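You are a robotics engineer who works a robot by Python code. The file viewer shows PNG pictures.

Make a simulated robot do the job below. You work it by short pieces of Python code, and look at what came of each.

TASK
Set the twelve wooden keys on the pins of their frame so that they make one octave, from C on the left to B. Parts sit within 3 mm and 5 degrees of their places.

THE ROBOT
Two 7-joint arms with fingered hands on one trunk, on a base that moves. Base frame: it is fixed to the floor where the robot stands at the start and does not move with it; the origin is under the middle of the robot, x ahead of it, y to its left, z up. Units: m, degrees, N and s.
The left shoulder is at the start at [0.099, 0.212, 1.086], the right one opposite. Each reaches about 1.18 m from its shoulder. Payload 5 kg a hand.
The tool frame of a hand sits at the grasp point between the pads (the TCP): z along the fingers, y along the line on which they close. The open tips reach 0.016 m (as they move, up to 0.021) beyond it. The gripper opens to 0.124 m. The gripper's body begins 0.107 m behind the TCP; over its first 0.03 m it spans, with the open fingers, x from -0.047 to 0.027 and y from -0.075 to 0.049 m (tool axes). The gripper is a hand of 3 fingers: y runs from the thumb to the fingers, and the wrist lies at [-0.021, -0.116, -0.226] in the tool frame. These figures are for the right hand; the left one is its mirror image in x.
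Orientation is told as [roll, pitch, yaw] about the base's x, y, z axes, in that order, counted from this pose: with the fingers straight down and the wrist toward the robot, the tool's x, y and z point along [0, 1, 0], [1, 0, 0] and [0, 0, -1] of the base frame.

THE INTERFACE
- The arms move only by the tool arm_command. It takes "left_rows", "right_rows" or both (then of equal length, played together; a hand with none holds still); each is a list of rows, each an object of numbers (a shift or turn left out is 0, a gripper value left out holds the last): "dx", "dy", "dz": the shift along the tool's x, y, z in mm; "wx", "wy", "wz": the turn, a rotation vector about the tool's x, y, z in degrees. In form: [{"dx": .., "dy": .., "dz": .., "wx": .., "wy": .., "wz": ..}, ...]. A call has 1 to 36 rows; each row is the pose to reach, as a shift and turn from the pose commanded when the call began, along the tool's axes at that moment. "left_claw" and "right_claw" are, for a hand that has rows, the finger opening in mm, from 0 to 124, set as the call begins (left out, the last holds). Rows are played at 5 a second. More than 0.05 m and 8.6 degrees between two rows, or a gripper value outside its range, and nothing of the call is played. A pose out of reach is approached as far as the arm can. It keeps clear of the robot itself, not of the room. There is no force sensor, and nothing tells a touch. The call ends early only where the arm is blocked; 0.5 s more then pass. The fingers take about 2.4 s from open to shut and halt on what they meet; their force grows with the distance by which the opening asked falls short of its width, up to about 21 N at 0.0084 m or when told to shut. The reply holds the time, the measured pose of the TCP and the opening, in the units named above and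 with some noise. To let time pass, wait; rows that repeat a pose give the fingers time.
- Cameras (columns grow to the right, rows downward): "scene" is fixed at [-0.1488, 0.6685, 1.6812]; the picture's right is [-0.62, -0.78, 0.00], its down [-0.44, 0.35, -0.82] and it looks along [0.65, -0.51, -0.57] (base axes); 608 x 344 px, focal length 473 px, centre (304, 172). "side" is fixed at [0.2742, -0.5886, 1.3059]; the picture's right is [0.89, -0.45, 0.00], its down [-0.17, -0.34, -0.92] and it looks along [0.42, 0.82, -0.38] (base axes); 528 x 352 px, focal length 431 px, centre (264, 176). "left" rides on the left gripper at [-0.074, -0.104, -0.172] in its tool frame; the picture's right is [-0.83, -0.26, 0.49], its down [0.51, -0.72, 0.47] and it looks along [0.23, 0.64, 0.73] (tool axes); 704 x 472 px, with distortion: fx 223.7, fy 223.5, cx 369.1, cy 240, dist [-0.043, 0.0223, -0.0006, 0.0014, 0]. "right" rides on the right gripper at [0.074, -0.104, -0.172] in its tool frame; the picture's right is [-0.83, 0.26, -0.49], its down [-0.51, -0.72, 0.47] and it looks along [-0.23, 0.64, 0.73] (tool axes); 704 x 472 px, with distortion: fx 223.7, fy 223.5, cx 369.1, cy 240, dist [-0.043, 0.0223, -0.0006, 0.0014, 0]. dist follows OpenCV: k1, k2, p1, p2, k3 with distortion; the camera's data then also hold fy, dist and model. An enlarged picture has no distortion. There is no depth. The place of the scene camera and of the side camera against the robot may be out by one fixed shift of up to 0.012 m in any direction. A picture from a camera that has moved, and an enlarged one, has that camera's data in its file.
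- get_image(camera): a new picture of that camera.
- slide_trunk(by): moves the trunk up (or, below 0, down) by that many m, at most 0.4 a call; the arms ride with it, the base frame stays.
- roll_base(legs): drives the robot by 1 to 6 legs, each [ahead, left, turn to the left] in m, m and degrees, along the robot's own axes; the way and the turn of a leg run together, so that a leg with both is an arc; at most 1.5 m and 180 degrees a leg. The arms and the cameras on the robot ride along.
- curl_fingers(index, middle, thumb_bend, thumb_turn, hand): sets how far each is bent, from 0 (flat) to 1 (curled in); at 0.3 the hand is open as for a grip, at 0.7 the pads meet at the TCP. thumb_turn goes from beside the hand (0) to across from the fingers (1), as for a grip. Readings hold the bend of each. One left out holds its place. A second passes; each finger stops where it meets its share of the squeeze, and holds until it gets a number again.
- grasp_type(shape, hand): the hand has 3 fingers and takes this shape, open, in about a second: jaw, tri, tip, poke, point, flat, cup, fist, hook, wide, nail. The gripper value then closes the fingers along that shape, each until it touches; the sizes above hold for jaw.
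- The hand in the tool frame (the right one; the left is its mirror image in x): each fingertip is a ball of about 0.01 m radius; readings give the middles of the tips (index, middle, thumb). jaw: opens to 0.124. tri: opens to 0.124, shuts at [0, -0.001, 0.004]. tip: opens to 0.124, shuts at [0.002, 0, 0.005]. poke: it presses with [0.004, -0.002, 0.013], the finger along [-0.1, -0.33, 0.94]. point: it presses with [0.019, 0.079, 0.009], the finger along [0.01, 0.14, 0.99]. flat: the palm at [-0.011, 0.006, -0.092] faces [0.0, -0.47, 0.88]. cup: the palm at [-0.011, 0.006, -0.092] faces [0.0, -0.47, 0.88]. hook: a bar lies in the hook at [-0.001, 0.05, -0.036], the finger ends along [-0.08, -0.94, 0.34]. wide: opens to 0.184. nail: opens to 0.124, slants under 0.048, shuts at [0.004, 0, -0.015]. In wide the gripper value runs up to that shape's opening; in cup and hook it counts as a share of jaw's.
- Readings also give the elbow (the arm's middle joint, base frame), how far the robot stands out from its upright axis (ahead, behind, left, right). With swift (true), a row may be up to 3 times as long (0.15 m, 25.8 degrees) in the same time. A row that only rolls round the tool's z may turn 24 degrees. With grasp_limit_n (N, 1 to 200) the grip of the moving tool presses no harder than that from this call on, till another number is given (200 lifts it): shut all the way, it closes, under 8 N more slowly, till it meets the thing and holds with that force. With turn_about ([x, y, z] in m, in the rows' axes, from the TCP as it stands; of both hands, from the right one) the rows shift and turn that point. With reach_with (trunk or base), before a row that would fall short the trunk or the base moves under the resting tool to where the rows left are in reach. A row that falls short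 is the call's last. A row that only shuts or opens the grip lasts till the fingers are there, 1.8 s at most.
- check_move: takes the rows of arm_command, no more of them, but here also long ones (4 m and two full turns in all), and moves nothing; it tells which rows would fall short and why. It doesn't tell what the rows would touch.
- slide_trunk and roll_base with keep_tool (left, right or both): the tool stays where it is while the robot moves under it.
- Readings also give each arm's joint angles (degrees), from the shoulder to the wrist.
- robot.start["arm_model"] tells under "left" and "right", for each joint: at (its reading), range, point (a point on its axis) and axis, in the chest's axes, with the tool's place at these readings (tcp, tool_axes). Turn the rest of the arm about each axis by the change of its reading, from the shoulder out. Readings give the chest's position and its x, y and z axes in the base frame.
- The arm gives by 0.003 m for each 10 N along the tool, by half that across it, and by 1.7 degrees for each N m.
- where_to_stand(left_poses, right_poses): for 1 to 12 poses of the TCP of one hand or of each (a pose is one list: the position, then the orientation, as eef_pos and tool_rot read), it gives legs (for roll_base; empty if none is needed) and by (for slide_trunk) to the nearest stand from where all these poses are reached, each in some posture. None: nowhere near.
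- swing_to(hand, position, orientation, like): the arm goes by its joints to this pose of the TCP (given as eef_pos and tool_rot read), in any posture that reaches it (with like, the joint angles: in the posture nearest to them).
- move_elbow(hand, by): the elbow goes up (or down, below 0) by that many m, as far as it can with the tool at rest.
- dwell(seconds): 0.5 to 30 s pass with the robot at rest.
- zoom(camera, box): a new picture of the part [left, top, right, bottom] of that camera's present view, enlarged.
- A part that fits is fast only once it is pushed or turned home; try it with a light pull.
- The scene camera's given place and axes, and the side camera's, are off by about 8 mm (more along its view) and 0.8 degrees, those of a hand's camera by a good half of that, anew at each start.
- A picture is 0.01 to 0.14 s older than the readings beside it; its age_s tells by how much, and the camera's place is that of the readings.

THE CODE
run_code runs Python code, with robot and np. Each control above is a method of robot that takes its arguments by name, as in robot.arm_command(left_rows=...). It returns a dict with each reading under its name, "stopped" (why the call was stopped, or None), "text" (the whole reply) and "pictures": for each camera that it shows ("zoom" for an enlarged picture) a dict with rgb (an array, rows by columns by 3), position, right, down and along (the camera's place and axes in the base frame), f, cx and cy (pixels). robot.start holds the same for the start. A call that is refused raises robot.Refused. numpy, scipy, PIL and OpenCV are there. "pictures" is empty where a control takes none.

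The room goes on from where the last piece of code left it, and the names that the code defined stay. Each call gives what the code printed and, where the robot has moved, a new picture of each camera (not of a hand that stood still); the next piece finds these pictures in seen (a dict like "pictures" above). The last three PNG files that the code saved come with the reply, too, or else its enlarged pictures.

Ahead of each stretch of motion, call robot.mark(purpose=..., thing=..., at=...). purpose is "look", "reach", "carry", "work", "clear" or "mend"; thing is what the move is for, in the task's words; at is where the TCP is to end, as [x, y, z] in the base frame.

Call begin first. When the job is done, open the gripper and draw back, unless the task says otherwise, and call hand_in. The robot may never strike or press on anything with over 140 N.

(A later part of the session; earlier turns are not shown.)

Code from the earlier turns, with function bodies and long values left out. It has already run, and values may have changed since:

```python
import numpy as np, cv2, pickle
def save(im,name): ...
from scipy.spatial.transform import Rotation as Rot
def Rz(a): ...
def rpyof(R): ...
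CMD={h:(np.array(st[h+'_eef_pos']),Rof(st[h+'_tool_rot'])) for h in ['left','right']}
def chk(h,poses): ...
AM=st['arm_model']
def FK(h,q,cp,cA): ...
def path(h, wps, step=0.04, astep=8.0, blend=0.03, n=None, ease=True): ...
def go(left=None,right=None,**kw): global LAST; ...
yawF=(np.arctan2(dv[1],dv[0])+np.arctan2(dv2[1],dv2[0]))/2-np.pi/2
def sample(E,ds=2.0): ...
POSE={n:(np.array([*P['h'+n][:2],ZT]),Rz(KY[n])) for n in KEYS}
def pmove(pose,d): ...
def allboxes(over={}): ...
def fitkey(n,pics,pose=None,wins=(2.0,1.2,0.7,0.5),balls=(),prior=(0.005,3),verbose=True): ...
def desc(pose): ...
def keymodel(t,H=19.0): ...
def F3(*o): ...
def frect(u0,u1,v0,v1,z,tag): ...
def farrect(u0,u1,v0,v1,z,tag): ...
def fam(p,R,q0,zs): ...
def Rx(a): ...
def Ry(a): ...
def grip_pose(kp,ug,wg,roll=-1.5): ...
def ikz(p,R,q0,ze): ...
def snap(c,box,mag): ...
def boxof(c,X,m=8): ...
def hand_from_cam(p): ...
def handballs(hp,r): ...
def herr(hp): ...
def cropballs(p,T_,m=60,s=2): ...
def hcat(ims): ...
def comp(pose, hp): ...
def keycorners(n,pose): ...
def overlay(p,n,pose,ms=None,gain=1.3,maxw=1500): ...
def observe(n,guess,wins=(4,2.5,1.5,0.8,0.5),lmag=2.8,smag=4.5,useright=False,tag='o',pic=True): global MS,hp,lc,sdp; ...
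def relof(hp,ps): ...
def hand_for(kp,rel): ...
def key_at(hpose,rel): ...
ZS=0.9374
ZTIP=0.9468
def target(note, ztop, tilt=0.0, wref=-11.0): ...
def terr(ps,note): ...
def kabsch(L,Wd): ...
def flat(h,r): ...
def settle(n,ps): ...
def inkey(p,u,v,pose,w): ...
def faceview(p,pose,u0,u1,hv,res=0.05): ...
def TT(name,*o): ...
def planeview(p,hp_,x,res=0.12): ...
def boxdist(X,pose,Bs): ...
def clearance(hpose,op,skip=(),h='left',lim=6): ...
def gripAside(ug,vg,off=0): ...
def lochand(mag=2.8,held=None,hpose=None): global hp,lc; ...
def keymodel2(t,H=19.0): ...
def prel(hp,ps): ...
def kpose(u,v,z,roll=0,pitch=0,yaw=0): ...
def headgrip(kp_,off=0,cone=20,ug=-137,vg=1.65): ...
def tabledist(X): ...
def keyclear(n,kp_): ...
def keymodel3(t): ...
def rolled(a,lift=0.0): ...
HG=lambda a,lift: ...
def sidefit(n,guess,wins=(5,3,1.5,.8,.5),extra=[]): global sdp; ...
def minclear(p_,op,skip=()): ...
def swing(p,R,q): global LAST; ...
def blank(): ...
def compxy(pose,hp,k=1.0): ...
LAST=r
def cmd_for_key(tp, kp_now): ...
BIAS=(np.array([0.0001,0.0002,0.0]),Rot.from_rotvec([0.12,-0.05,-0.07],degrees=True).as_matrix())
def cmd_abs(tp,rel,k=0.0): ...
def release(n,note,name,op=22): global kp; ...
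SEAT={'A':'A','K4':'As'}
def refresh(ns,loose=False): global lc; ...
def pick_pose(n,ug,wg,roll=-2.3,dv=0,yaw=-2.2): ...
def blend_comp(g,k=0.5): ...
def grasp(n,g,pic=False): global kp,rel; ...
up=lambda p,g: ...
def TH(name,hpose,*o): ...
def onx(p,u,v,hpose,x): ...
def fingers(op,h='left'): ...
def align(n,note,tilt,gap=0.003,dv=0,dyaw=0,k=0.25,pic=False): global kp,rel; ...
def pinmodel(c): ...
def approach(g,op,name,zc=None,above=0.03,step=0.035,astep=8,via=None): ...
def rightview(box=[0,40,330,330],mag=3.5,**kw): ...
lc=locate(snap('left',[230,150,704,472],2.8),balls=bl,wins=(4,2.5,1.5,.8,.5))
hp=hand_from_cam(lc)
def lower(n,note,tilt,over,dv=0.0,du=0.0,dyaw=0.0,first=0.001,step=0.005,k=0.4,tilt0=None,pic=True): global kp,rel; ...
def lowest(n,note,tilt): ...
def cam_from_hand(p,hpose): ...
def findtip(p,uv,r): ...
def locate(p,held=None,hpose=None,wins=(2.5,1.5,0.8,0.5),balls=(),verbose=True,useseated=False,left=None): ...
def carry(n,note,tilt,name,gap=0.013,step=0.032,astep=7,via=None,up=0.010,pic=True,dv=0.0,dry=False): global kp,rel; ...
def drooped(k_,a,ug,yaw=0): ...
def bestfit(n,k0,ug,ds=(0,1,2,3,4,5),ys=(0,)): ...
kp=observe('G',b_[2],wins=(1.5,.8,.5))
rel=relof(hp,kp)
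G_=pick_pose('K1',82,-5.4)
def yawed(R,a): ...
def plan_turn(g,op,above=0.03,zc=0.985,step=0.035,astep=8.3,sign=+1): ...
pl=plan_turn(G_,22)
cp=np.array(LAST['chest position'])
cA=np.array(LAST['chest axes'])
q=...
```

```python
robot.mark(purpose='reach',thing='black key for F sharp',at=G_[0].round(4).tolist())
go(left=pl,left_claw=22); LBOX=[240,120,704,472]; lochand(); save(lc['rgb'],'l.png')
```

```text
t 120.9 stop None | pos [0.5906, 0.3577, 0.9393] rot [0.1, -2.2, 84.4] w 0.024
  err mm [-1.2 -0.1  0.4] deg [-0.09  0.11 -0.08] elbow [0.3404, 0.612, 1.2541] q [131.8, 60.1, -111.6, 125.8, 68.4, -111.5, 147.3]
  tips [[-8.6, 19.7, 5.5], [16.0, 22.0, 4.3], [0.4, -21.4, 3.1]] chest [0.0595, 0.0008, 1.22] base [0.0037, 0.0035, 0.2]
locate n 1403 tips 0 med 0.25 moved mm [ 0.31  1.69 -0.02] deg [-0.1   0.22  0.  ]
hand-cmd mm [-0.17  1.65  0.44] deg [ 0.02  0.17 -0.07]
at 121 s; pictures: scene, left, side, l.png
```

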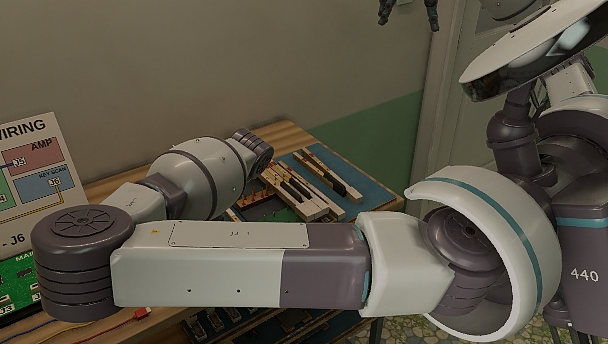

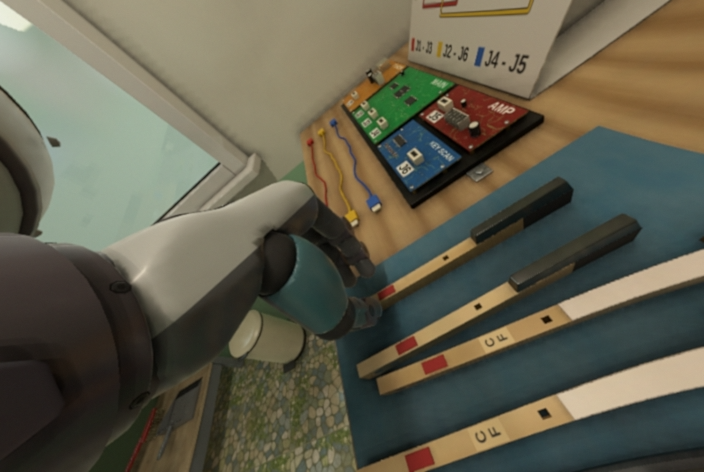

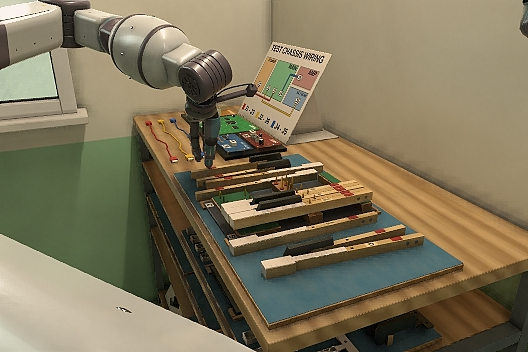

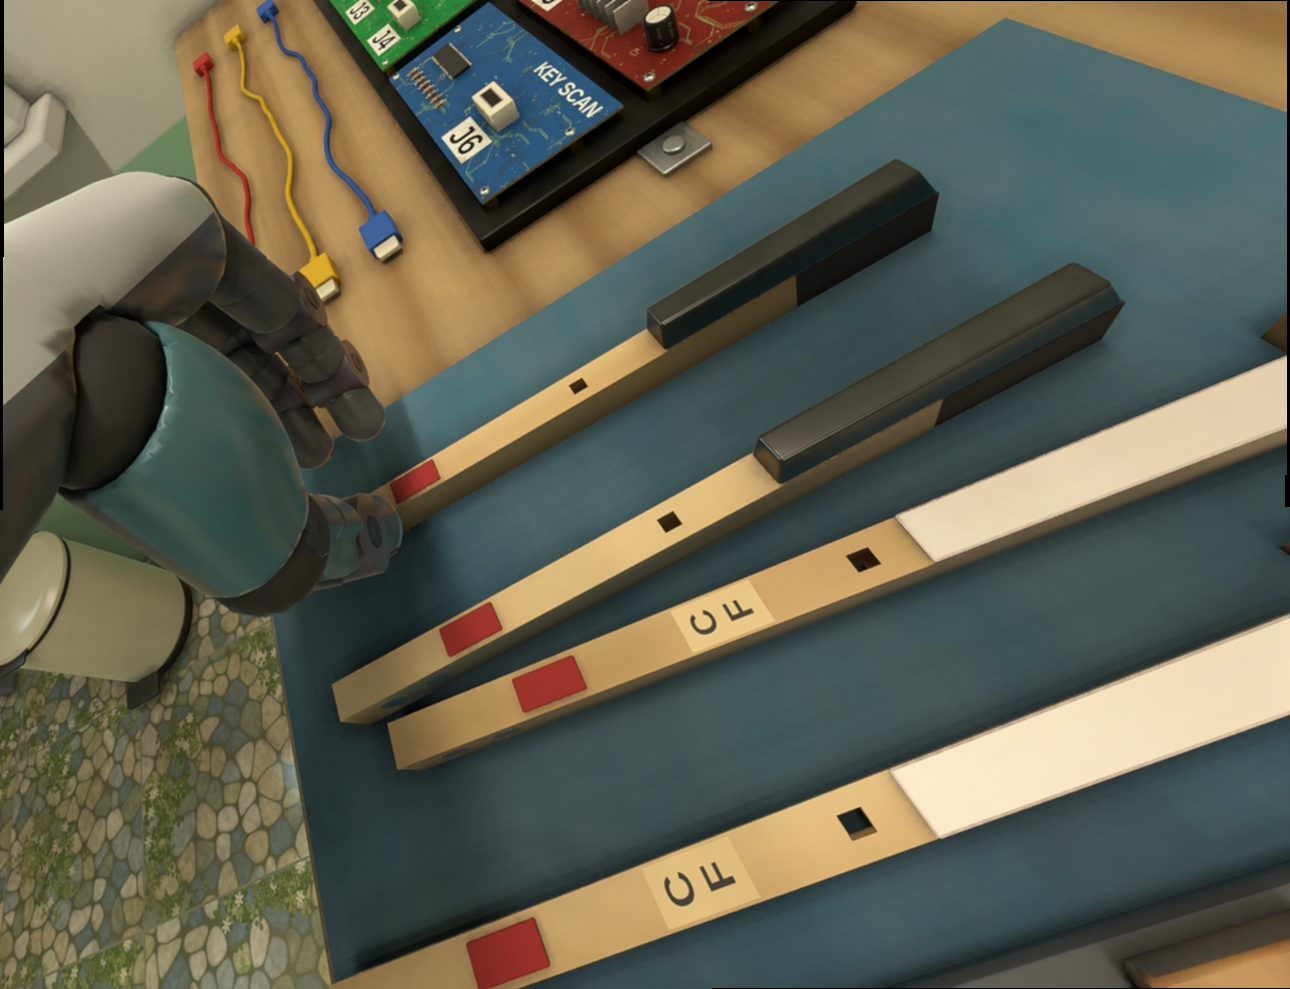

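```python
def grasp(n,g,pic=False,k=0.5):
    global kp,rel
    gc=blend_comp(g,k); go(left=path('left',[gc],step=0.014)); go(left=[gc],left_claw=0)
    kp=observe(n,POSE[n],pic=pic); rel=relof(hp,kp)
    if not pic: blank()
refresh(['K1','K2','CF1','CF2'])
G_=pick_pose('K1',82,-5.6); print(clearance(G_,22,skip=['K1']), BIAS[0]*1000)
grasp('K1',G_,pic=True,k=0.85)
```

```text
K1 hole uvz [-27.81 168.43 909.94] roll -0.14 pitch 0.06 yaw -179.99 [(357, 0.14), (337, 0.13)]
K2 hole uvz [-28.36 114.01 909.89] roll -0.02 pitch 0.02 yaw -178.85 [(290, 0.11), (435, 0.12)]
CF1 hole uvz [  5.72  84.97 909.94] roll -0.46 pitch 0.02 yaw 176.76 [(396, 0.11), (384, 0.07)]
CF2 hole uvz [-31.74  41.63 909.91] roll -0.22 pitch 0.05 yaw 179.86 [(489, 0.08), (181, 0.18)]
{'mat': [0.8, 0.4, 0.1]} [0.1 0.2 0. ]
t 122.1 stop None | pos [0.5917, 0.356, 0.9093] rot [0.3, -2.3, 84.4] w 0.024
  err mm [-0.2 -0.3  0.9] deg [ 0.07  0.44 -0.13] elbow [0.3459, 0.6103, 1.242] q [128.8, 59.5, -112.2, 125.2, 66.1, -110.0, 148.6]
  tips [[-8.6, 19.7, 5.5], [16.0, 22.0, 4.3], [0.4, -21.4, 3.1]] chest [0.0598, 0.0006, 1.22] base [0.0037, 0.0035, 0.2]
t 123.4 stop None | pos [0.5917, 0.356, 0.9095] rot [0.2, -2.3, 84.4] w 0.0087
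  err mm [-0.2 -0.3  1.1] deg [ 0.06  0.34 -0.13] elbow [0.3474, 0.6053, 1.2421] q [128.8, 59.5, -112.2, 125.2, 66.0, -110.0, 148.6]
  tips [[-8.0, 10.8, 4.6], [16.1, 10.9, 4.5], [-0.2, -16.1, 2.8]] chest [0.0597, 0.0006, 1.22] base [0.0037, 0.0035, 0.2]
locate n 1046 tips 0 med 0.11 moved mm [0.36 2.   0.76] deg [-0.16  0.37 -0.12]
hand-cmd mm [-0.36  1.4   0.94] deg [-0.04  0.32 -0.19]
K1 n/med px [(309, 0.11), (193, 0.1)]
  KEY hole uvz [-27.9  166.97 909.9 ] roll -0.10 pitch -0.04 yaw -179.13
  in hand [-82.13   0.63  -0.82] [2.11 0.01 3.19]
  tips in key [[73.4, -14.5, -4.9], [97.5, -15.9, -4.7], [82.7, 12.0, -4.0]]
at 123 s; pictures: scene, left, side, o_l.png, o_s.png
```

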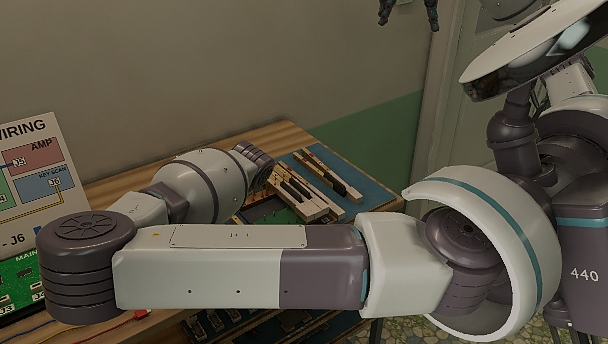

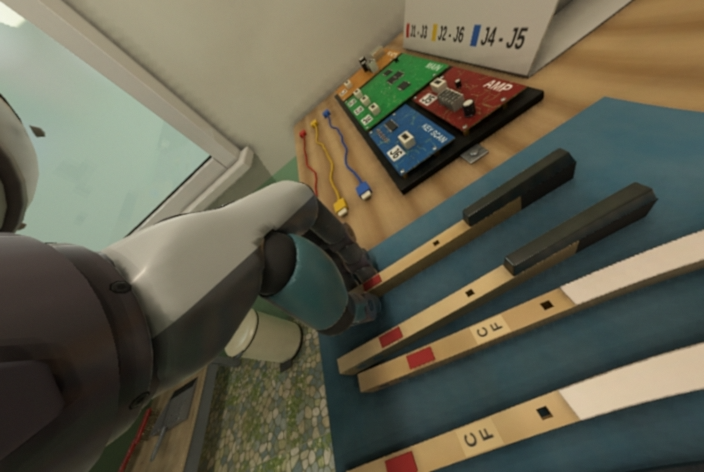

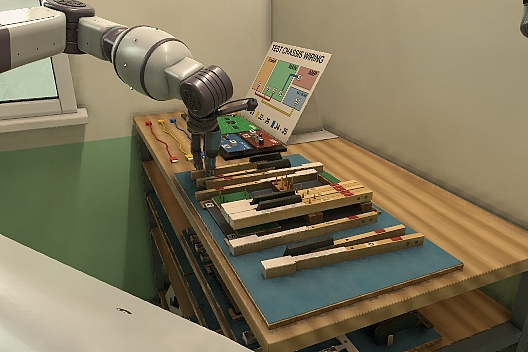

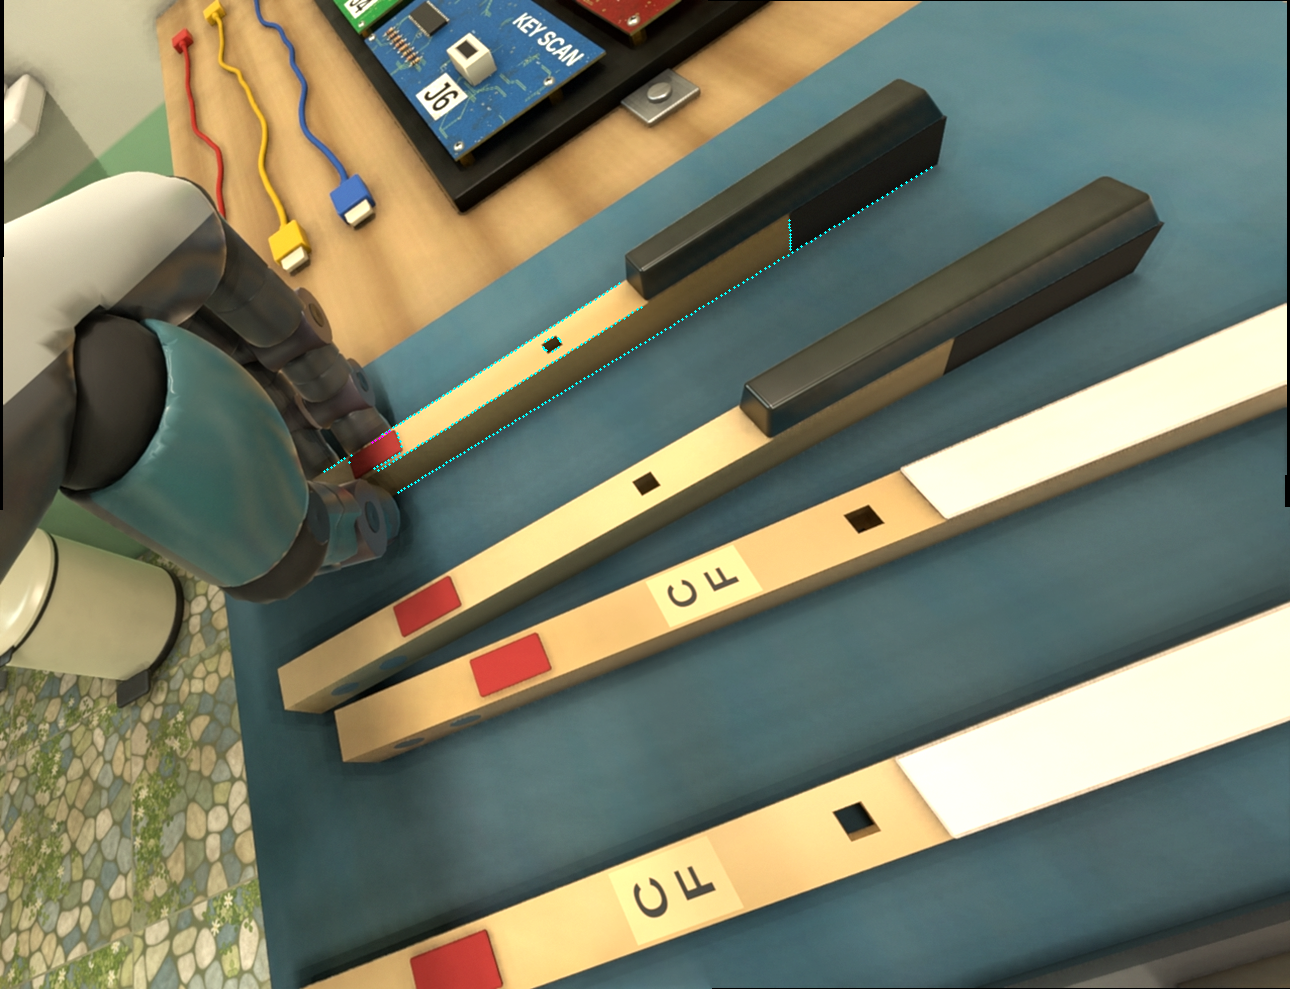

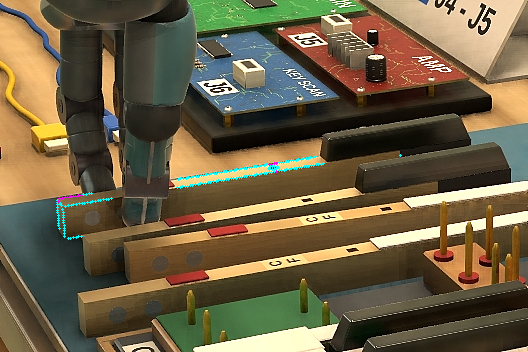

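```python
def carry(n,note,tilt,name,gap=0.013,step=0.032,astep=7,via=None,up=0.010,pic=True,dv=0.0,dry=False,turn=0,zmid=0.998):
    global kp,rel,LBOX
    p_,R_=target(note,ZTIP+0.019+gap,tilt); hov=cmd_abs((p_+Rz(yawF)@[0,dv/1000,0],R_),rel); c0=CMD['left']
    zt=hov[0][2]+up; ug=-rel[0][0]*1000
    if turn:
        y0=rpyof(c0[1])[2]; y1=rpyof(hov[1])[2]; d=(y1-y0)%360 if turn>0 else -((y0-y1)%360)
        wps=[(np.array([*c0[0][:2],0.975]),yawed(c0[1],0.02*d)),(np.array([*(0.7*c0[0]+0.3*hov[0])[:2],zmid]),yawed(c0[1],0.33*d)),(np.array([*(0.3*c0[0]+0.7*hov[0])[:2],zmid]),yawed(hov[1],-0.3*d))]
    else:
        Rm=c0[1]@Rot.from_rotvec(0.15*Rot.from_matrix(c0[1].T@hov[1]).as_rotvec()).as_matrix()
        wps=via or [(np.array([*c0[0][:2],zt-0.005]),Rm)]
    pl=path('left',wps+[(np.array([*hov[0][:2],zt]),hov[1]),hov],step=step,astep=astep,blend=0.03)
    kc=[keyclear(n,key_at(p_,rel)) for p_ in pl]; print(len(pl),kc)
    print('drooped',[keyclear(n,drooped(key_at(p_,rel),3,ug)) for p_ in pl])
    t=chk('left',pl[:36])['text'].split('\n')[0]; print(t)
    if dry: return pl
    if min(x[1] for x in kc[2:])<2.5 or 'every row' not in t: print('NOT MOVED'); return
    robot.mark(purpose='carry',thing=name,at=hand_for(target(note,ZS+0.01,tilt),rel)[0].round(4).tolist())
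    for i in range(0,len(pl),36): go(left=pl[i:i+36])
    LBOX=[300,120,704,472]
    seek(n,ug,note,pic)
def seek(n,ug,note,pic=True):
    global kp,rel,lc,sdp,hp
    k0=key_at(CMD['left'],rel); bl=handballs(CMD['left'],LAST)
    lc=locate(snap('left',LBOX,2.8),n,drooped(k0,1,ug),balls=bl,verbose=False); hp=hand_from_cam(lc)
    sdp=snap('side',boxof('side',np.vstack([keycorners(n,k0),keycorners(n,drooped(k0,4,ug))]),6),4.5)
    b_=bestfit(n,key_at(hp,rel),ug,ds=(0,1,2,3,4),ys=(0,))
    kp=observe(n,b_[2],wins=(1.5,.8,.5),pic=pic); terr(kp,note); rel=relof(hp,kp)
pl=carry('K1','Fs',1.5,'black key F sharp',gap=0.013,up=0.014,dv=1.5,turn=-1,dry=True)
```

```text
30 [('mat', 9.8), ('mat', 31.7), ('K2', 35.1), ('K2', 37.5), ('K2', 40.2), ('K2', 44.0), ('K2', 51.8), ('pins', 46.9), ('pins', 34.7), ('pins', 31.3), ('pins', 32.9), ('pins', 33.0), ('pins', 32.5), ('K3', 29.3), ('K3', 26.6), ('K3', 26.2), ('K3', 25.8), ('K3', 25.5), ('K4', 25.1), ('K4', 24.7), ('K4', 24.3), ('K4', 23.7), ('K4', 22.9), ('K4', 22.4), ('K4', 21.7), ('K3', 20.9), ('K3', 20.3), ('K3', 21.4), ('pins', 22.4), ('pins', 13.1)]
drooped [('mat', 0.4), ('mat', 22.3), ('K2', 26.6), ('K2', 27.7), ('K2', 33.5), ('K2', 39.5), ('frame', 46.5), ('pins', 43.1), ('pins', 28.8), ('pins', 24.3), ('pins', 25.4), ('pins', 24.6), ('pins', 22.7), ('pins', 21.3), ('K4', 17.1), ('K4', 16.9), ('K4', 16.7), ('K4', 16.6), ('K4', 16.2), ('K4', 15.8), ('K4', 15.2), ('K4', 14.3), ('K4', 12.9), ('K4', 12.5), ('K4', 11.7), ('K3', 11.2), ('K3', 10.3), ('K3', 12.7), ('G', 16.2), ('G', 7.2)]
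left hand would fall short: row 29, 30 (row 29: joint 3, 7 at its end (1 is at the shoulder); short by 0.003 m and 126.0 degrees; another posture of the arm reaches the last pose; with reach_with the robot looks for a place from which the rows are in reach)
at 123 s; pictures: scene, side
```

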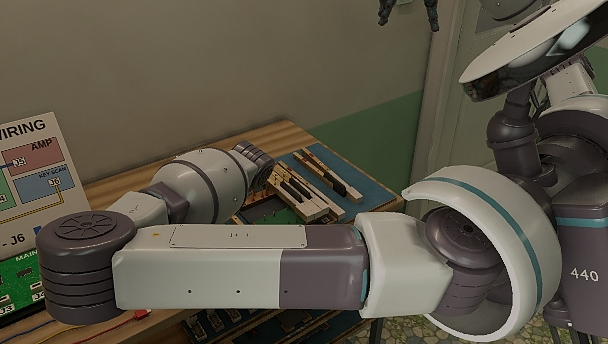

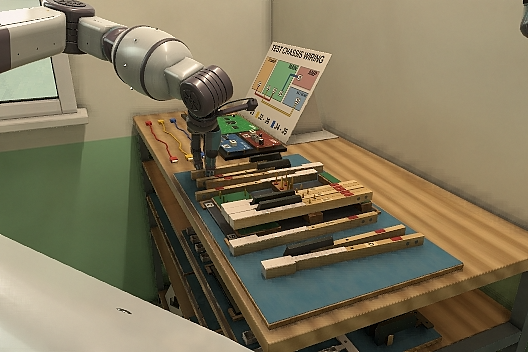

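```python
def rows_of(h,poses):
    p0,R0=CMD[h]; out=[]; prev=np.zeros(3)
    for p,R in poses:
        d=R0.T@(np.array(p)-p0)*1000; w=Rot.from_matrix(R0.T@R).as_rotvec()
        if np.linalg.norm(w)>1e-6:
            alt=w*(1-2*np.pi/np.linalg.norm(w))
            if np.linalg.norm(alt-prev)<np.linalg.norm(w-prev): w=alt
        prev=w; w=np.degrees(w)
        out.append(dict(dx=float(d[0]),dy=float(d[1]),dz=float(d[2]),wx=float(w[0]),wy=float(w[1]),wz=float(w[2])))
    return out
pl=carry('K1','Fs',1.5,'black key F sharp',gap=0.013,up=0.014,dv=1.5,turn=-1,dry=True,astep=7.6)
print([np.round([r['wx'],r['wy'],r['wz']],1).tolist() for r in rows_of('left',pl)[-5:]]); print([rpyof(p_[1]).round(1).tolist() for p_ in pl[::3]]); blank()
```

```text
28 [('mat', 9.8), ('mat', 31.7), ('K2', 34.7), ('K2', 37.7), ('K2', 40.7), ('K2', 46.0), ('K2', 54.9), ('pins', 40.6), ('pins', 31.7), ('pins', 32.3), ('pins', 33.2), ('pins', 32.7), ('K3', 30.1), ('K3', 26.6), ('K3', 26.1), ('K3', 25.8), ('K3', 25.4), ('K4', 25.0), ('K4', 24.6), ('K4', 24.0), ('K4', 23.3), ('K4', 22.5), ('K4', 22.0), ('K3', 21.0), ('K3', 20.4), ('K3', 21.2), ('K3', 22.4), ('pins', 13.1)]
drooped [('mat', 0.4), ('mat', 22.2), ('K2', 26.0), ('K2', 28.0), ('K2', 34.7), ('K2', 41.6), ('frame', 46.8), ('pins', 35.9), ('pins', 24.9), ('pins', 25.7), ('pins', 25.9), ('pins', 22.7), ('pins', 21.3), ('K4', 17.2), ('K4', 16.9), ('K4', 16.7), ('K4', 16.5), ('K4', 16.1), ('K4', 15.6), ('K4', 14.7), ('K4', 13.6), ('K4', 12.6), ('K4', 12.0), ('K3', 11.4), ('K3', 10.4), ('K3', 12.3), ('G', 16.2), ('G', 7.2)]
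every row is in reach
[[-2.0, -5.9, 161.5], [-2.1, -6.3, 168.9], [-2.2, -6.8, 176.3], [-2.3, -7.0, 180.8], [-2.3, -7.0, 180.8]]
[[-0.1, -2.3, 84.0], [-0.1, -2.3, 71.2], [-0.1, -2.3, 49.0], [-0.1, -2.3, 26.7], [0.4, -2.5, 4.5], [1.0, -2.4, -17.8], [1.5, -2.2, -40.1], [1.6, -2.2, -62.3], [1.6, -2.2, -84.6], [1.6, -2.1, -96.5]]
at 123 s; pictures: scene, side, x.png
```

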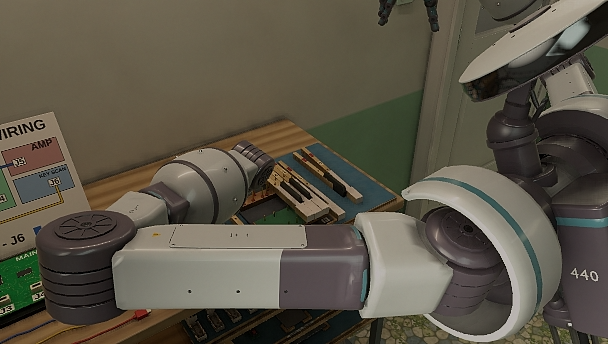

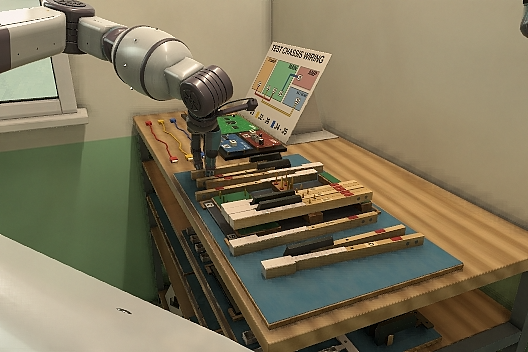

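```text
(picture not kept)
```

```python
carry('K1','Fs',1.5,'black key F sharp',gap=0.012,up=0.018,dv=1.5,turn=-1,astep=7.6,zmid=1.001)
```

```text
28 [('mat', 9.9), ('mat', 31.8), ('K2', 34.8), ('K2', 38.3), ('K2', 41.7), ('K2', 47.4), ('K2', 56.6), ('pins', 41.7), ('pins', 34.0), ('pins', 35.2), ('pins', 36.2), ('pins', 35.6), ('K3', 32.5), ('K3', 29.6), ('K3', 29.1), ('K3', 28.8), ('K3', 28.4), ('K4', 28.0), ('K4', 27.5), ('K4', 27.0), ('K4', 26.2), ('K4', 25.4), ('K4', 24.9), ('K3', 24.0), ('K3', 23.3), ('K3', 24.4), ('pins', 21.5), ('pins', 12.1)]
drooped [('mat', 0.4), ('mat', 22.4), ('K2', 26.1), ('K2', 28.6), ('K2', 35.7), ('K2', 43.0), ('frame', 48.5), ('pins', 36.7), ('pins', 27.1), ('pins', 28.6), ('pins', 28.9), ('pins', 25.7), ('pins', 24.2), ('K4', 20.1), ('K4', 19.8), ('K4', 19.7), ('K4', 19.5), ('K4', 19.0), ('K4', 18.5), ('K4', 17.6), ('K4', 16.4), ('K4', 15.6), ('K4', 14.9), ('K3', 14.3), ('K3', 13.3), ('K3', 15.4), ('G', 15.3), ('G', 6.3)]
every row is in reach
t 129.4 stop None | pos [0.7838, 0.0898, 0.9802] rot [1.6, -2.5, -96.3] w 0.0058
  err mm [-2.   0.3  0.9] deg [-0.35  0.03  0.21] elbow [0.4673, 0.4864, 1.2251] q [121.2, 39.6, -94.8, 83.1, 125.5, -63.6, -62.5]
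  tips [[-7.1, 10.1, 5.2], [16.3, 11.3, 4.0], [-0.4, -14.6, 2.4]] chest [0.0591, 0.0005, 1.2219] base [0.0037, 0.0036, 0.2]
0 0 338 hole uvz [ 12.96 -84.68 975.21] roll 0.45 pitch -2.43 yaw 1.85
1 0 527 hole uvz [ 16.13 -81.47 973.71] roll 1.22 pitch -4.20 yaw -1.48
2 0 528 hole uvz [ 16.13 -81.47 973.71] roll 1.22 pitch -4.20 yaw -1.48
3 0 528 hole uvz [ 16.13 -81.47 973.71] roll 1.22 pitch -4.20 yaw -1.48
4 0 527 hole uvz [ 16.13 -81.47 973.71] roll 1.22 pitch -4.20 yaw -1.48
locate n 1929 tips 16 med 0.23 moved mm [-0.12  0.33 -0.08] deg [-0.09 -0.04 -0.01]
hand-cmd mm [-1.58  0.47  0.01] deg [-0.33 -0.14  0.04]
K1 n/med px [(295, 0.09), (292, 0.07)]
  KEY hole uvz [ 16.15 -81.49 973.7 ] roll 1.24 pitch -4.19 yaw -1.49
  in hand [-82.14  -0.65   3.04] [ 3.75 -2.48  1.47]
  tips in key [[74.6, -13.0, -4.6], [98.0, -14.8, -4.2], [82.0, 11.6, -3.7]]
  hole bottom-pin [-0.42  2.98  7.95] hole top-pin [-1.82  2.61 26.89] front slot-pin [-0.13  5.52 21.83] over seat 36.3
at 129 s; pictures: scene, left, side, o_l.png, o_s.png
```

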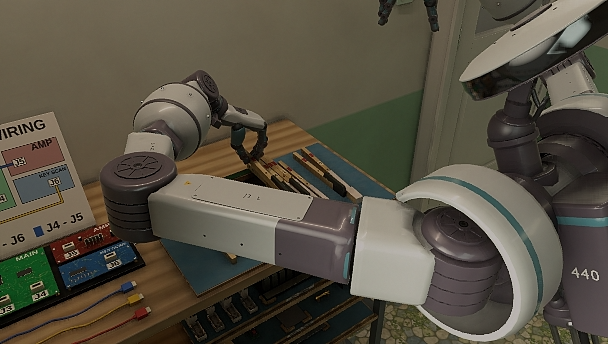

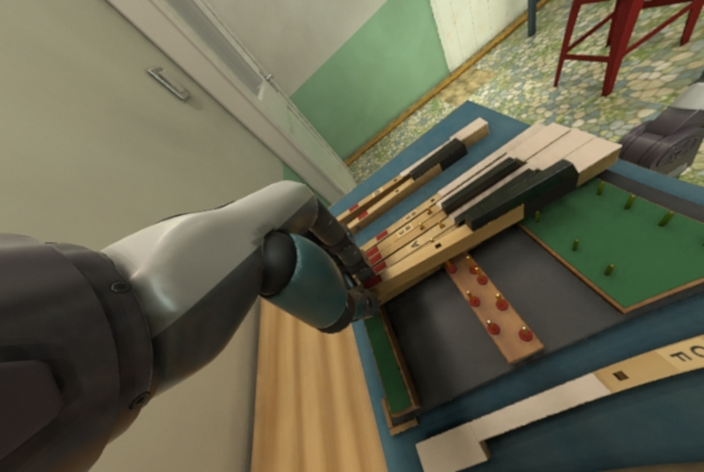

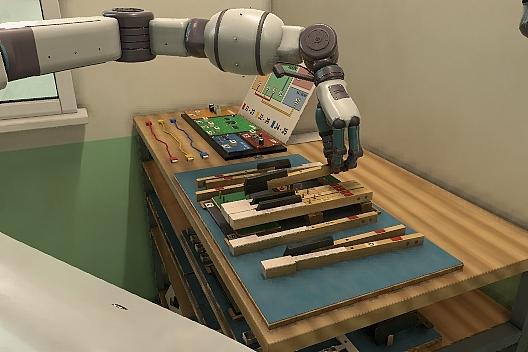

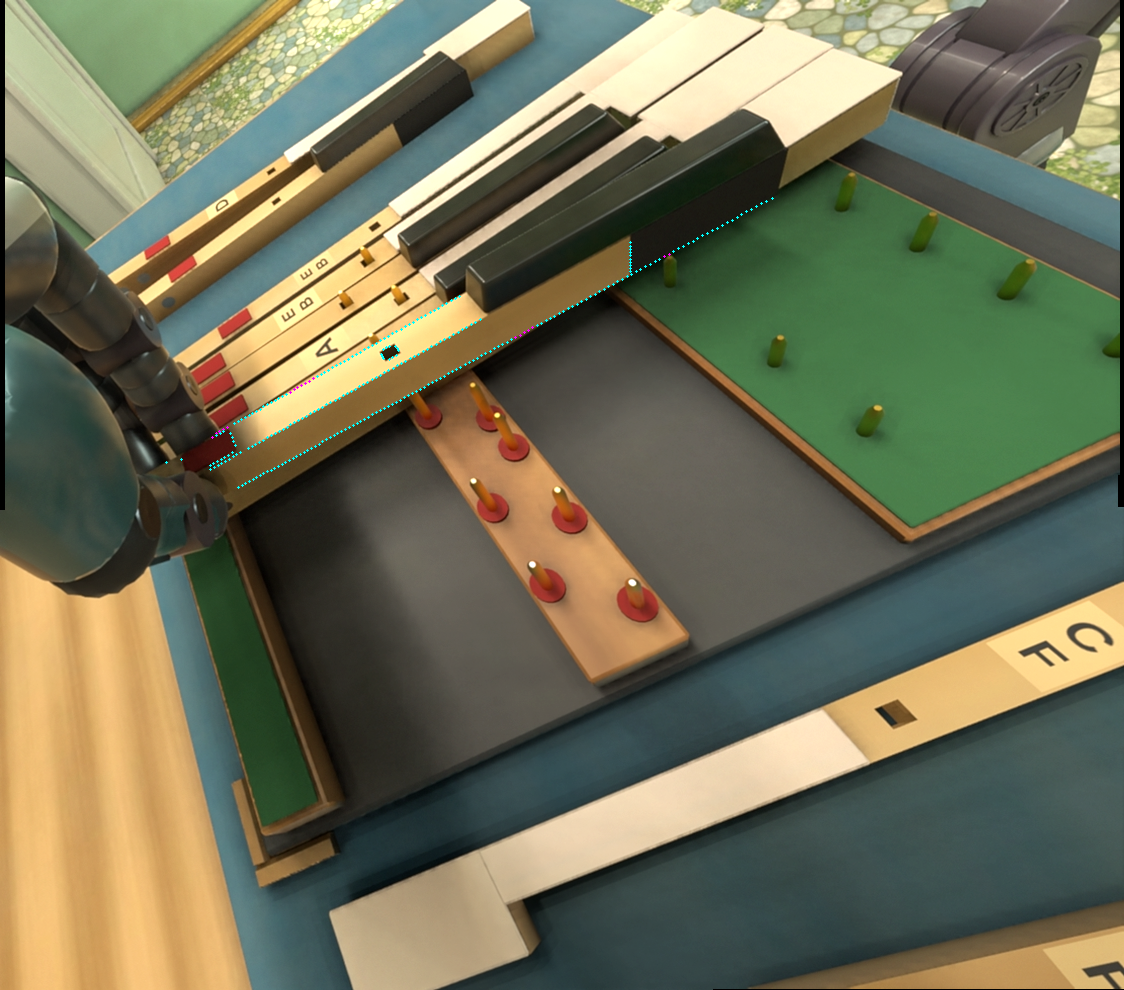

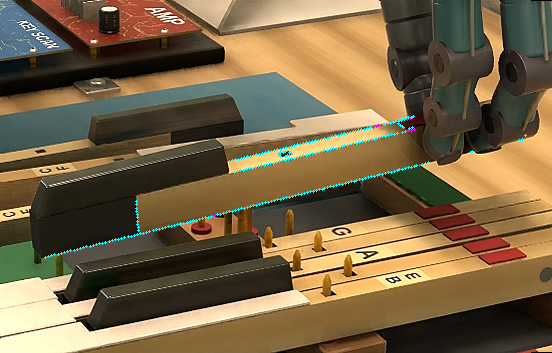

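```python
align('K1','Fs',4.2,dv=0.15,dyaw=0,k=0.25); ov=lowest('K1','Fs',5.0)
```

```text
t 130.6 stop None | pos [0.7837, 0.0882, 0.9741] rot [1.8, -3.4, -95.1] w 0.0058
  err mm [-1.7 -1.1 -0.4] deg [ 0.3  -0.08 -0.06] elbow [0.4689, 0.4934, 1.2232] q [122.5, 40.2, -96.4, 83.8, 126.9, -61.6, -62.3]
  tips [[-7.1, 10.1, 5.2], [16.3, 11.3, 4.0], [-0.4, -14.6, 2.4]] chest [0.062, -0.001, 1.2183] base [0.0037, 0.0035, 0.2]
locate n 1836 tips 15 med 0.23 moved mm [-0.19 -0.11  0.21] deg [ 0.05 -0.06  0.  ]
hand-cmd mm [-0.72 -0.21  0.29] deg [ 0.31 -0.14 -0.1 ]
K1 n/med px [(298, 0.1), (279, 0.07)]
  KEY hole uvz [ 16.51 -84.36 968.98] roll 0.22 pitch -4.27 yaw -0.10
  in hand [-82.13  -0.62   3.1 ] [ 3.66 -2.5   1.45]
  tips in key [[74.6, -12.9, -4.5], [98.0, -14.7, -4.2], [82.0, 11.7, -3.6]]
  hole bottom-pin [-0.04 -0.2   3.23] hole top-pin [-1.45 -0.27 22.18] front slot-pin [ 0.23 -0.03 16.98] over seat 31.58
lowest 11.25 front pin engaged 4.6
at 131 s; pictures: scene, left, side, x.png
```

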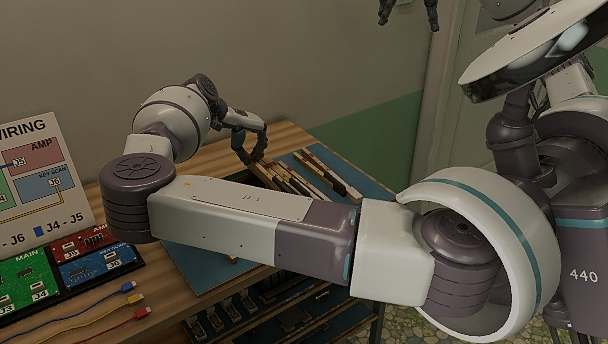

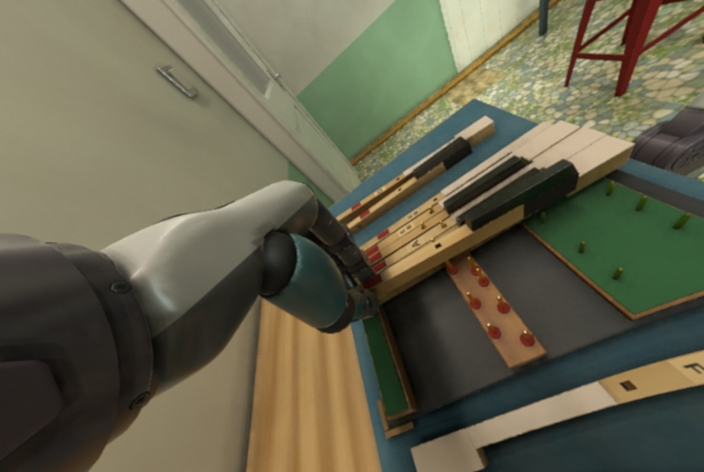

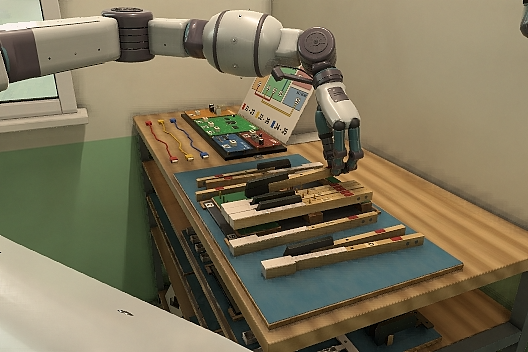

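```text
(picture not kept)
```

```python
lower('K1','Fs',4.9,ov-0.3,dv=0.1,tilt0=4.27,k=0.45)
```

```text
t 132.1 stop None | pos [0.785, 0.0886, 0.9569] rot [2.2, -3.7, -95.1] w 0.0044
  err mm [-0.4 -1.   2. ] deg [ 0.12  0.22 -0.1 ] elbow [0.4662, 0.4946, 1.2093] q [120.7, 40.4, -96.1, 84.1, 126.0, -60.2, -63.1]
  tips [[-6.2, 11.4, 4.9], [14.7, 11.1, 4.7], [0.8, -14.7, 2.8]] chest [0.0622, -0.0011, 1.2183] base [0.0037, 0.0035, 0.2]
locate n 1607 tips 15 med 0.19 moved mm [-0.25 -0.16  0.23] deg [ 0.06 -0.07  0.02]
hand-cmd mm [-0.9  -0.54  0.29] deg [ 0.18  0.14 -0.14]
K1 n/med px [(299, 0.11), (159, 0.06)]
  KEY hole uvz [ 16.65 -83.49 950.44] roll 0.19 pitch -3.34 yaw -0.91
  in hand [-81.85  -1.56   1.44] [ 3.86 -1.12  0.68]
  tips in key [[75.4, -14.2, -4.0], [96.3, -14.1, -4.2], [82.8, 11.9, -3.8]]
  hole bottom-pin [ -0.21   0.65 -15.33] hole top-pin [-1.32  0.61  3.64] front slot-pin [-0.03  2.2  -0.01] over seat 13.04
  finger clearance {'G': [-0.2, 0.4, 11.6], 'K3': [-0.5, 2.6, 23.2]}
at 132 s; pictures: scene, left, side, o_l.png, o_s.png
```

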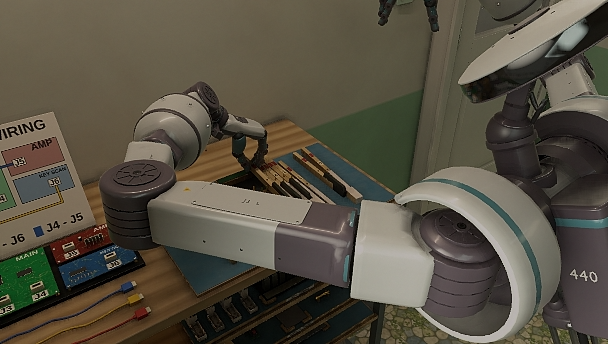

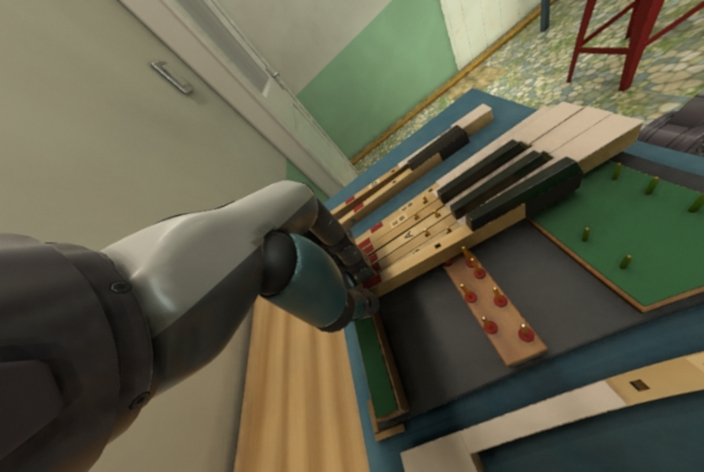

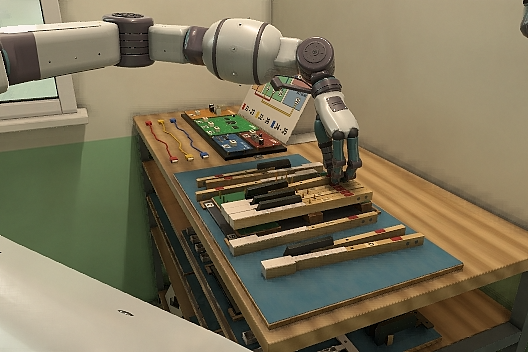

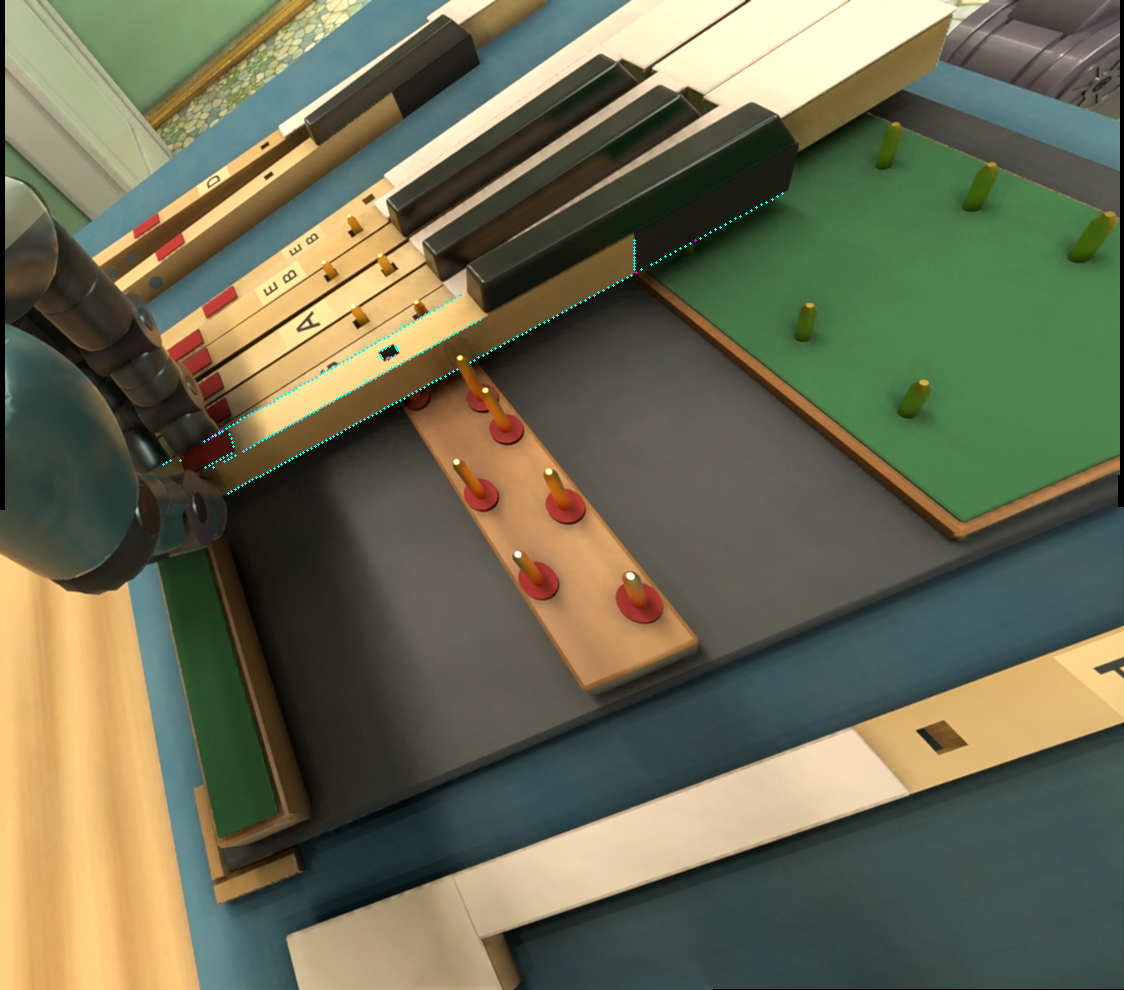

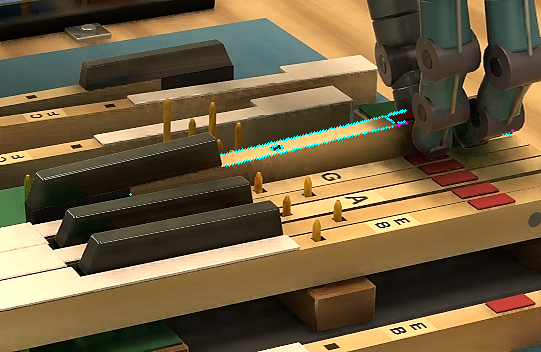

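```python
def nudge(n,note,dyaw,dv=0,du=0,dz=0,dtilt=0,k=0.6,pic=True):
    global kp,rel
    c=kp[0]+kp[1]@[0,0,-0.011]; Rf=Rz(yawF); out=[]
    for s in (0.4,0.85,1):
        dR=Rz(np.radians(dyaw*s))@Rf@Ry(-dtilt*s)@Rf.T
        k2=(c+dR@(kp[0]-c)+Rf@np.array([du,dv,dz])*s/1000,dR@kp[1]); out.append(cmd_abs(k2,rel,k))
    go(left=out)
    kp=observe(n,key_at(CMD['left'],rel),wins=(4,3,2,1.2,.8,.5),pic=pic); terr(kp,note); rel=relof(hp,kp); print('  finger clearance',clearance(hp,8.5,skip=[n]))
    if not pic: blank()
robot.mark(purpose='mend',thing='black key F sharp',at=(CMD['left'][0]+[0,0.0015,0]).round(4).tolist())
nudge('K1','Fs',1.05,dv=-0.45,dz=0.0,dtilt=0.25,k=0.5)
```

```text
t 133.0 stop None | pos [0.7856, 0.0904, 0.9559] rot [2.6, -4.0, -94.2] w 0.0044
  err mm [0.7 0.2 0.5] deg [-0.23 -0.01 -0.19] elbow [0.4615, 0.4972, 1.2123] q [120.7, 40.9, -96.0, 84.8, 125.6, -59.2, -62.3]
  tips [[-6.2, 11.4, 4.9], [14.7, 11.1, 4.7], [0.8, -14.7, 2.8]] chest [0.0621, -0.001, 1.2183] base [0.0037, 0.0035, 0.2]
locate n 1608 tips 15 med 0.2 moved mm [-0.2   0.08  0.03] deg [-0.02 -0.06  0.  ]
hand-cmd mm [-0.52 -0.2   0.58] deg [-0.17 -0.11 -0.21]
K1 n/med px [(300, 0.11), (157, 0.06)]
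  KEY hole uvz [ 16.62 -83.58 949.3 ] roll -0.12 pitch -4.67 yaw -0.15
  in hand [-81.8   -1.93   2.73] [ 3.85 -2.01  0.42]
  tips in key [[75.4, -14.2, -3.9], [96.3, -14.1, -4.4], [82.6, 11.9, -3.8]]
  hole bottom-pin [  0.21   0.47 -16.44] hole top-pin [-1.34  0.52  2.49] front slot-pin [ 0.53  0.73 -3.38] over seat 11.9
  finger clearance {'G': [0.6, 1.4, 12.8], 'K3': [0.6, 4.1, 24.3]}
at 133 s; pictures: scene, side, o_l.png, o_s.png
```

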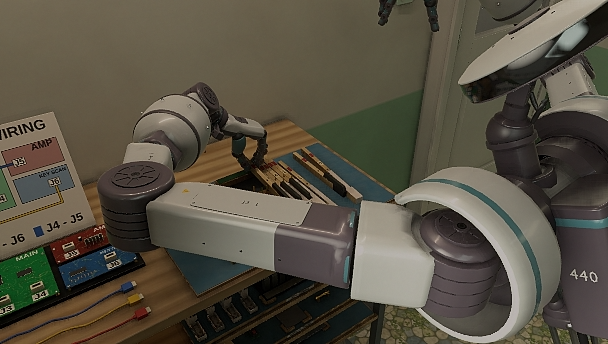

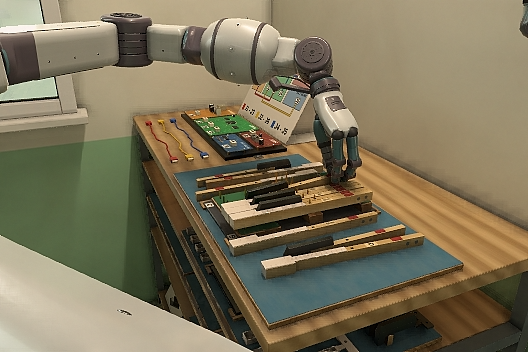

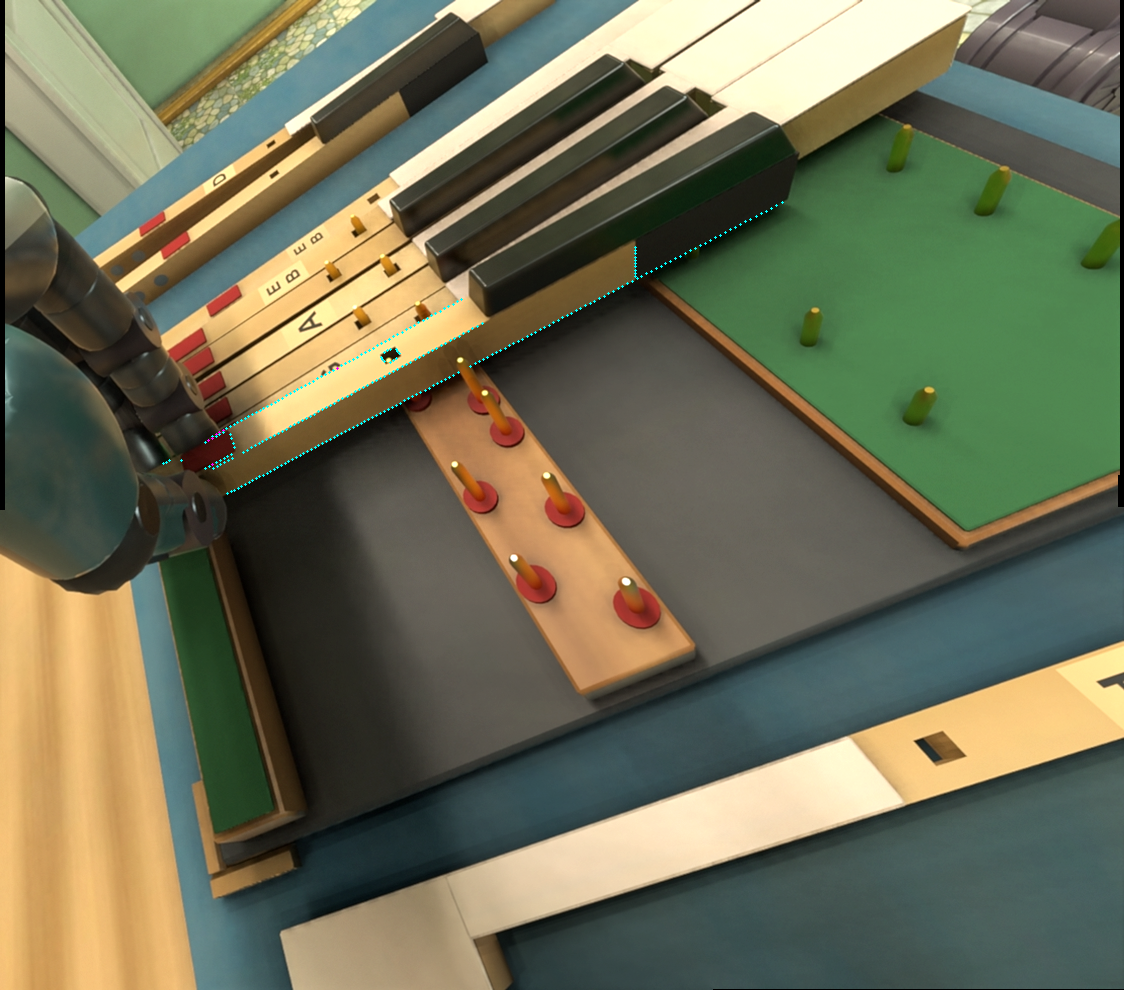

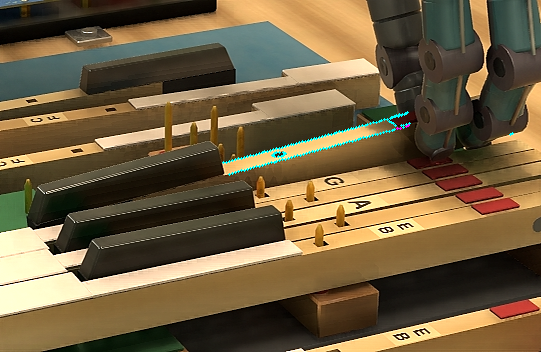

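```python
release('K1','Fs','black key F sharp'); SEAT['K1']='Fs'; refresh(['G','K3','A','K4','EB1'])
```

```text
t 134.4 stop None | pos [0.7856, 0.0902, 0.9562] rot [2.6, -4.0, -94.2] w 0.0199
  err mm [ 0.7 -0.   0.8] deg [-0.23 -0.01 -0.19] elbow [0.4615, 0.4972, 1.2123] q [120.7, 40.9, -96.0, 84.8, 125.6, -59.3, -62.4]
  tips [[-7.5, 21.0, 5.0], [15.0, 19.4, 4.6], [0.1, -23.0, 3.3]] chest [0.0621, -0.0011, 1.2183] base [0.0037, 0.0035, 0.2]
locate n 1591 tips 16 med 0.19 moved mm [-0.17  0.12 -0.01] deg [-0.04 -0.05 -0.  ]
hand-cmd mm [-0.48 -0.41  0.81] deg [-0.15 -0.1  -0.27]
K1 n/med px [(327, 0.23), (159, 0.3)]
  KEY hole uvz [ 18.78 -84.22 937.75] roll 0.56 pitch -0.11 yaw -0.24
  in hand [-80.23  -2.26  14.63] [4.5  2.53 0.7 ]
  tips in key [[71.9, -23.1, 14.7], [94.4, -21.6, 16.0], [80.0, 20.9, 13.3]]
  hole bottom-pin [  0.86   0.06 -28.05] hole top-pin [ 0.82 -0.13 -9.05] front slot-pin [ 0.86  0.46 -7.21] over seat 0.35
G hole uvz [  0.64 -97.84 937.78] roll -0.13 pitch -0.05 yaw 0.09 [(224, 0.31), (323, 0.3)]
K3 hole uvz [  18.89 -110.52  937.87] roll 2.53 pitch 0.14 yaw 0.48 [(222, 0.48), (163, 0.59)]
A hole uvz [  -0.15 -124.13  937.71] roll -0.66 pitch -0.03 yaw -0.03 [(286, 0.07), (225, 0.16)]
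K4 hole uvz [  18.86 -138.51  937.44] roll 1.74 pitch -0.07 yaw -0.46 [(236, 0.41), (142, 0.32)]
EB1 hole uvz [   0.89 -151.64  937.75] roll -0.30 pitch -0.04 yaw -0.14 [(552, 0.11), (166, 0.44)]
at 134 s; pictures: scene, left, side, o_l.png, o_s.png
```

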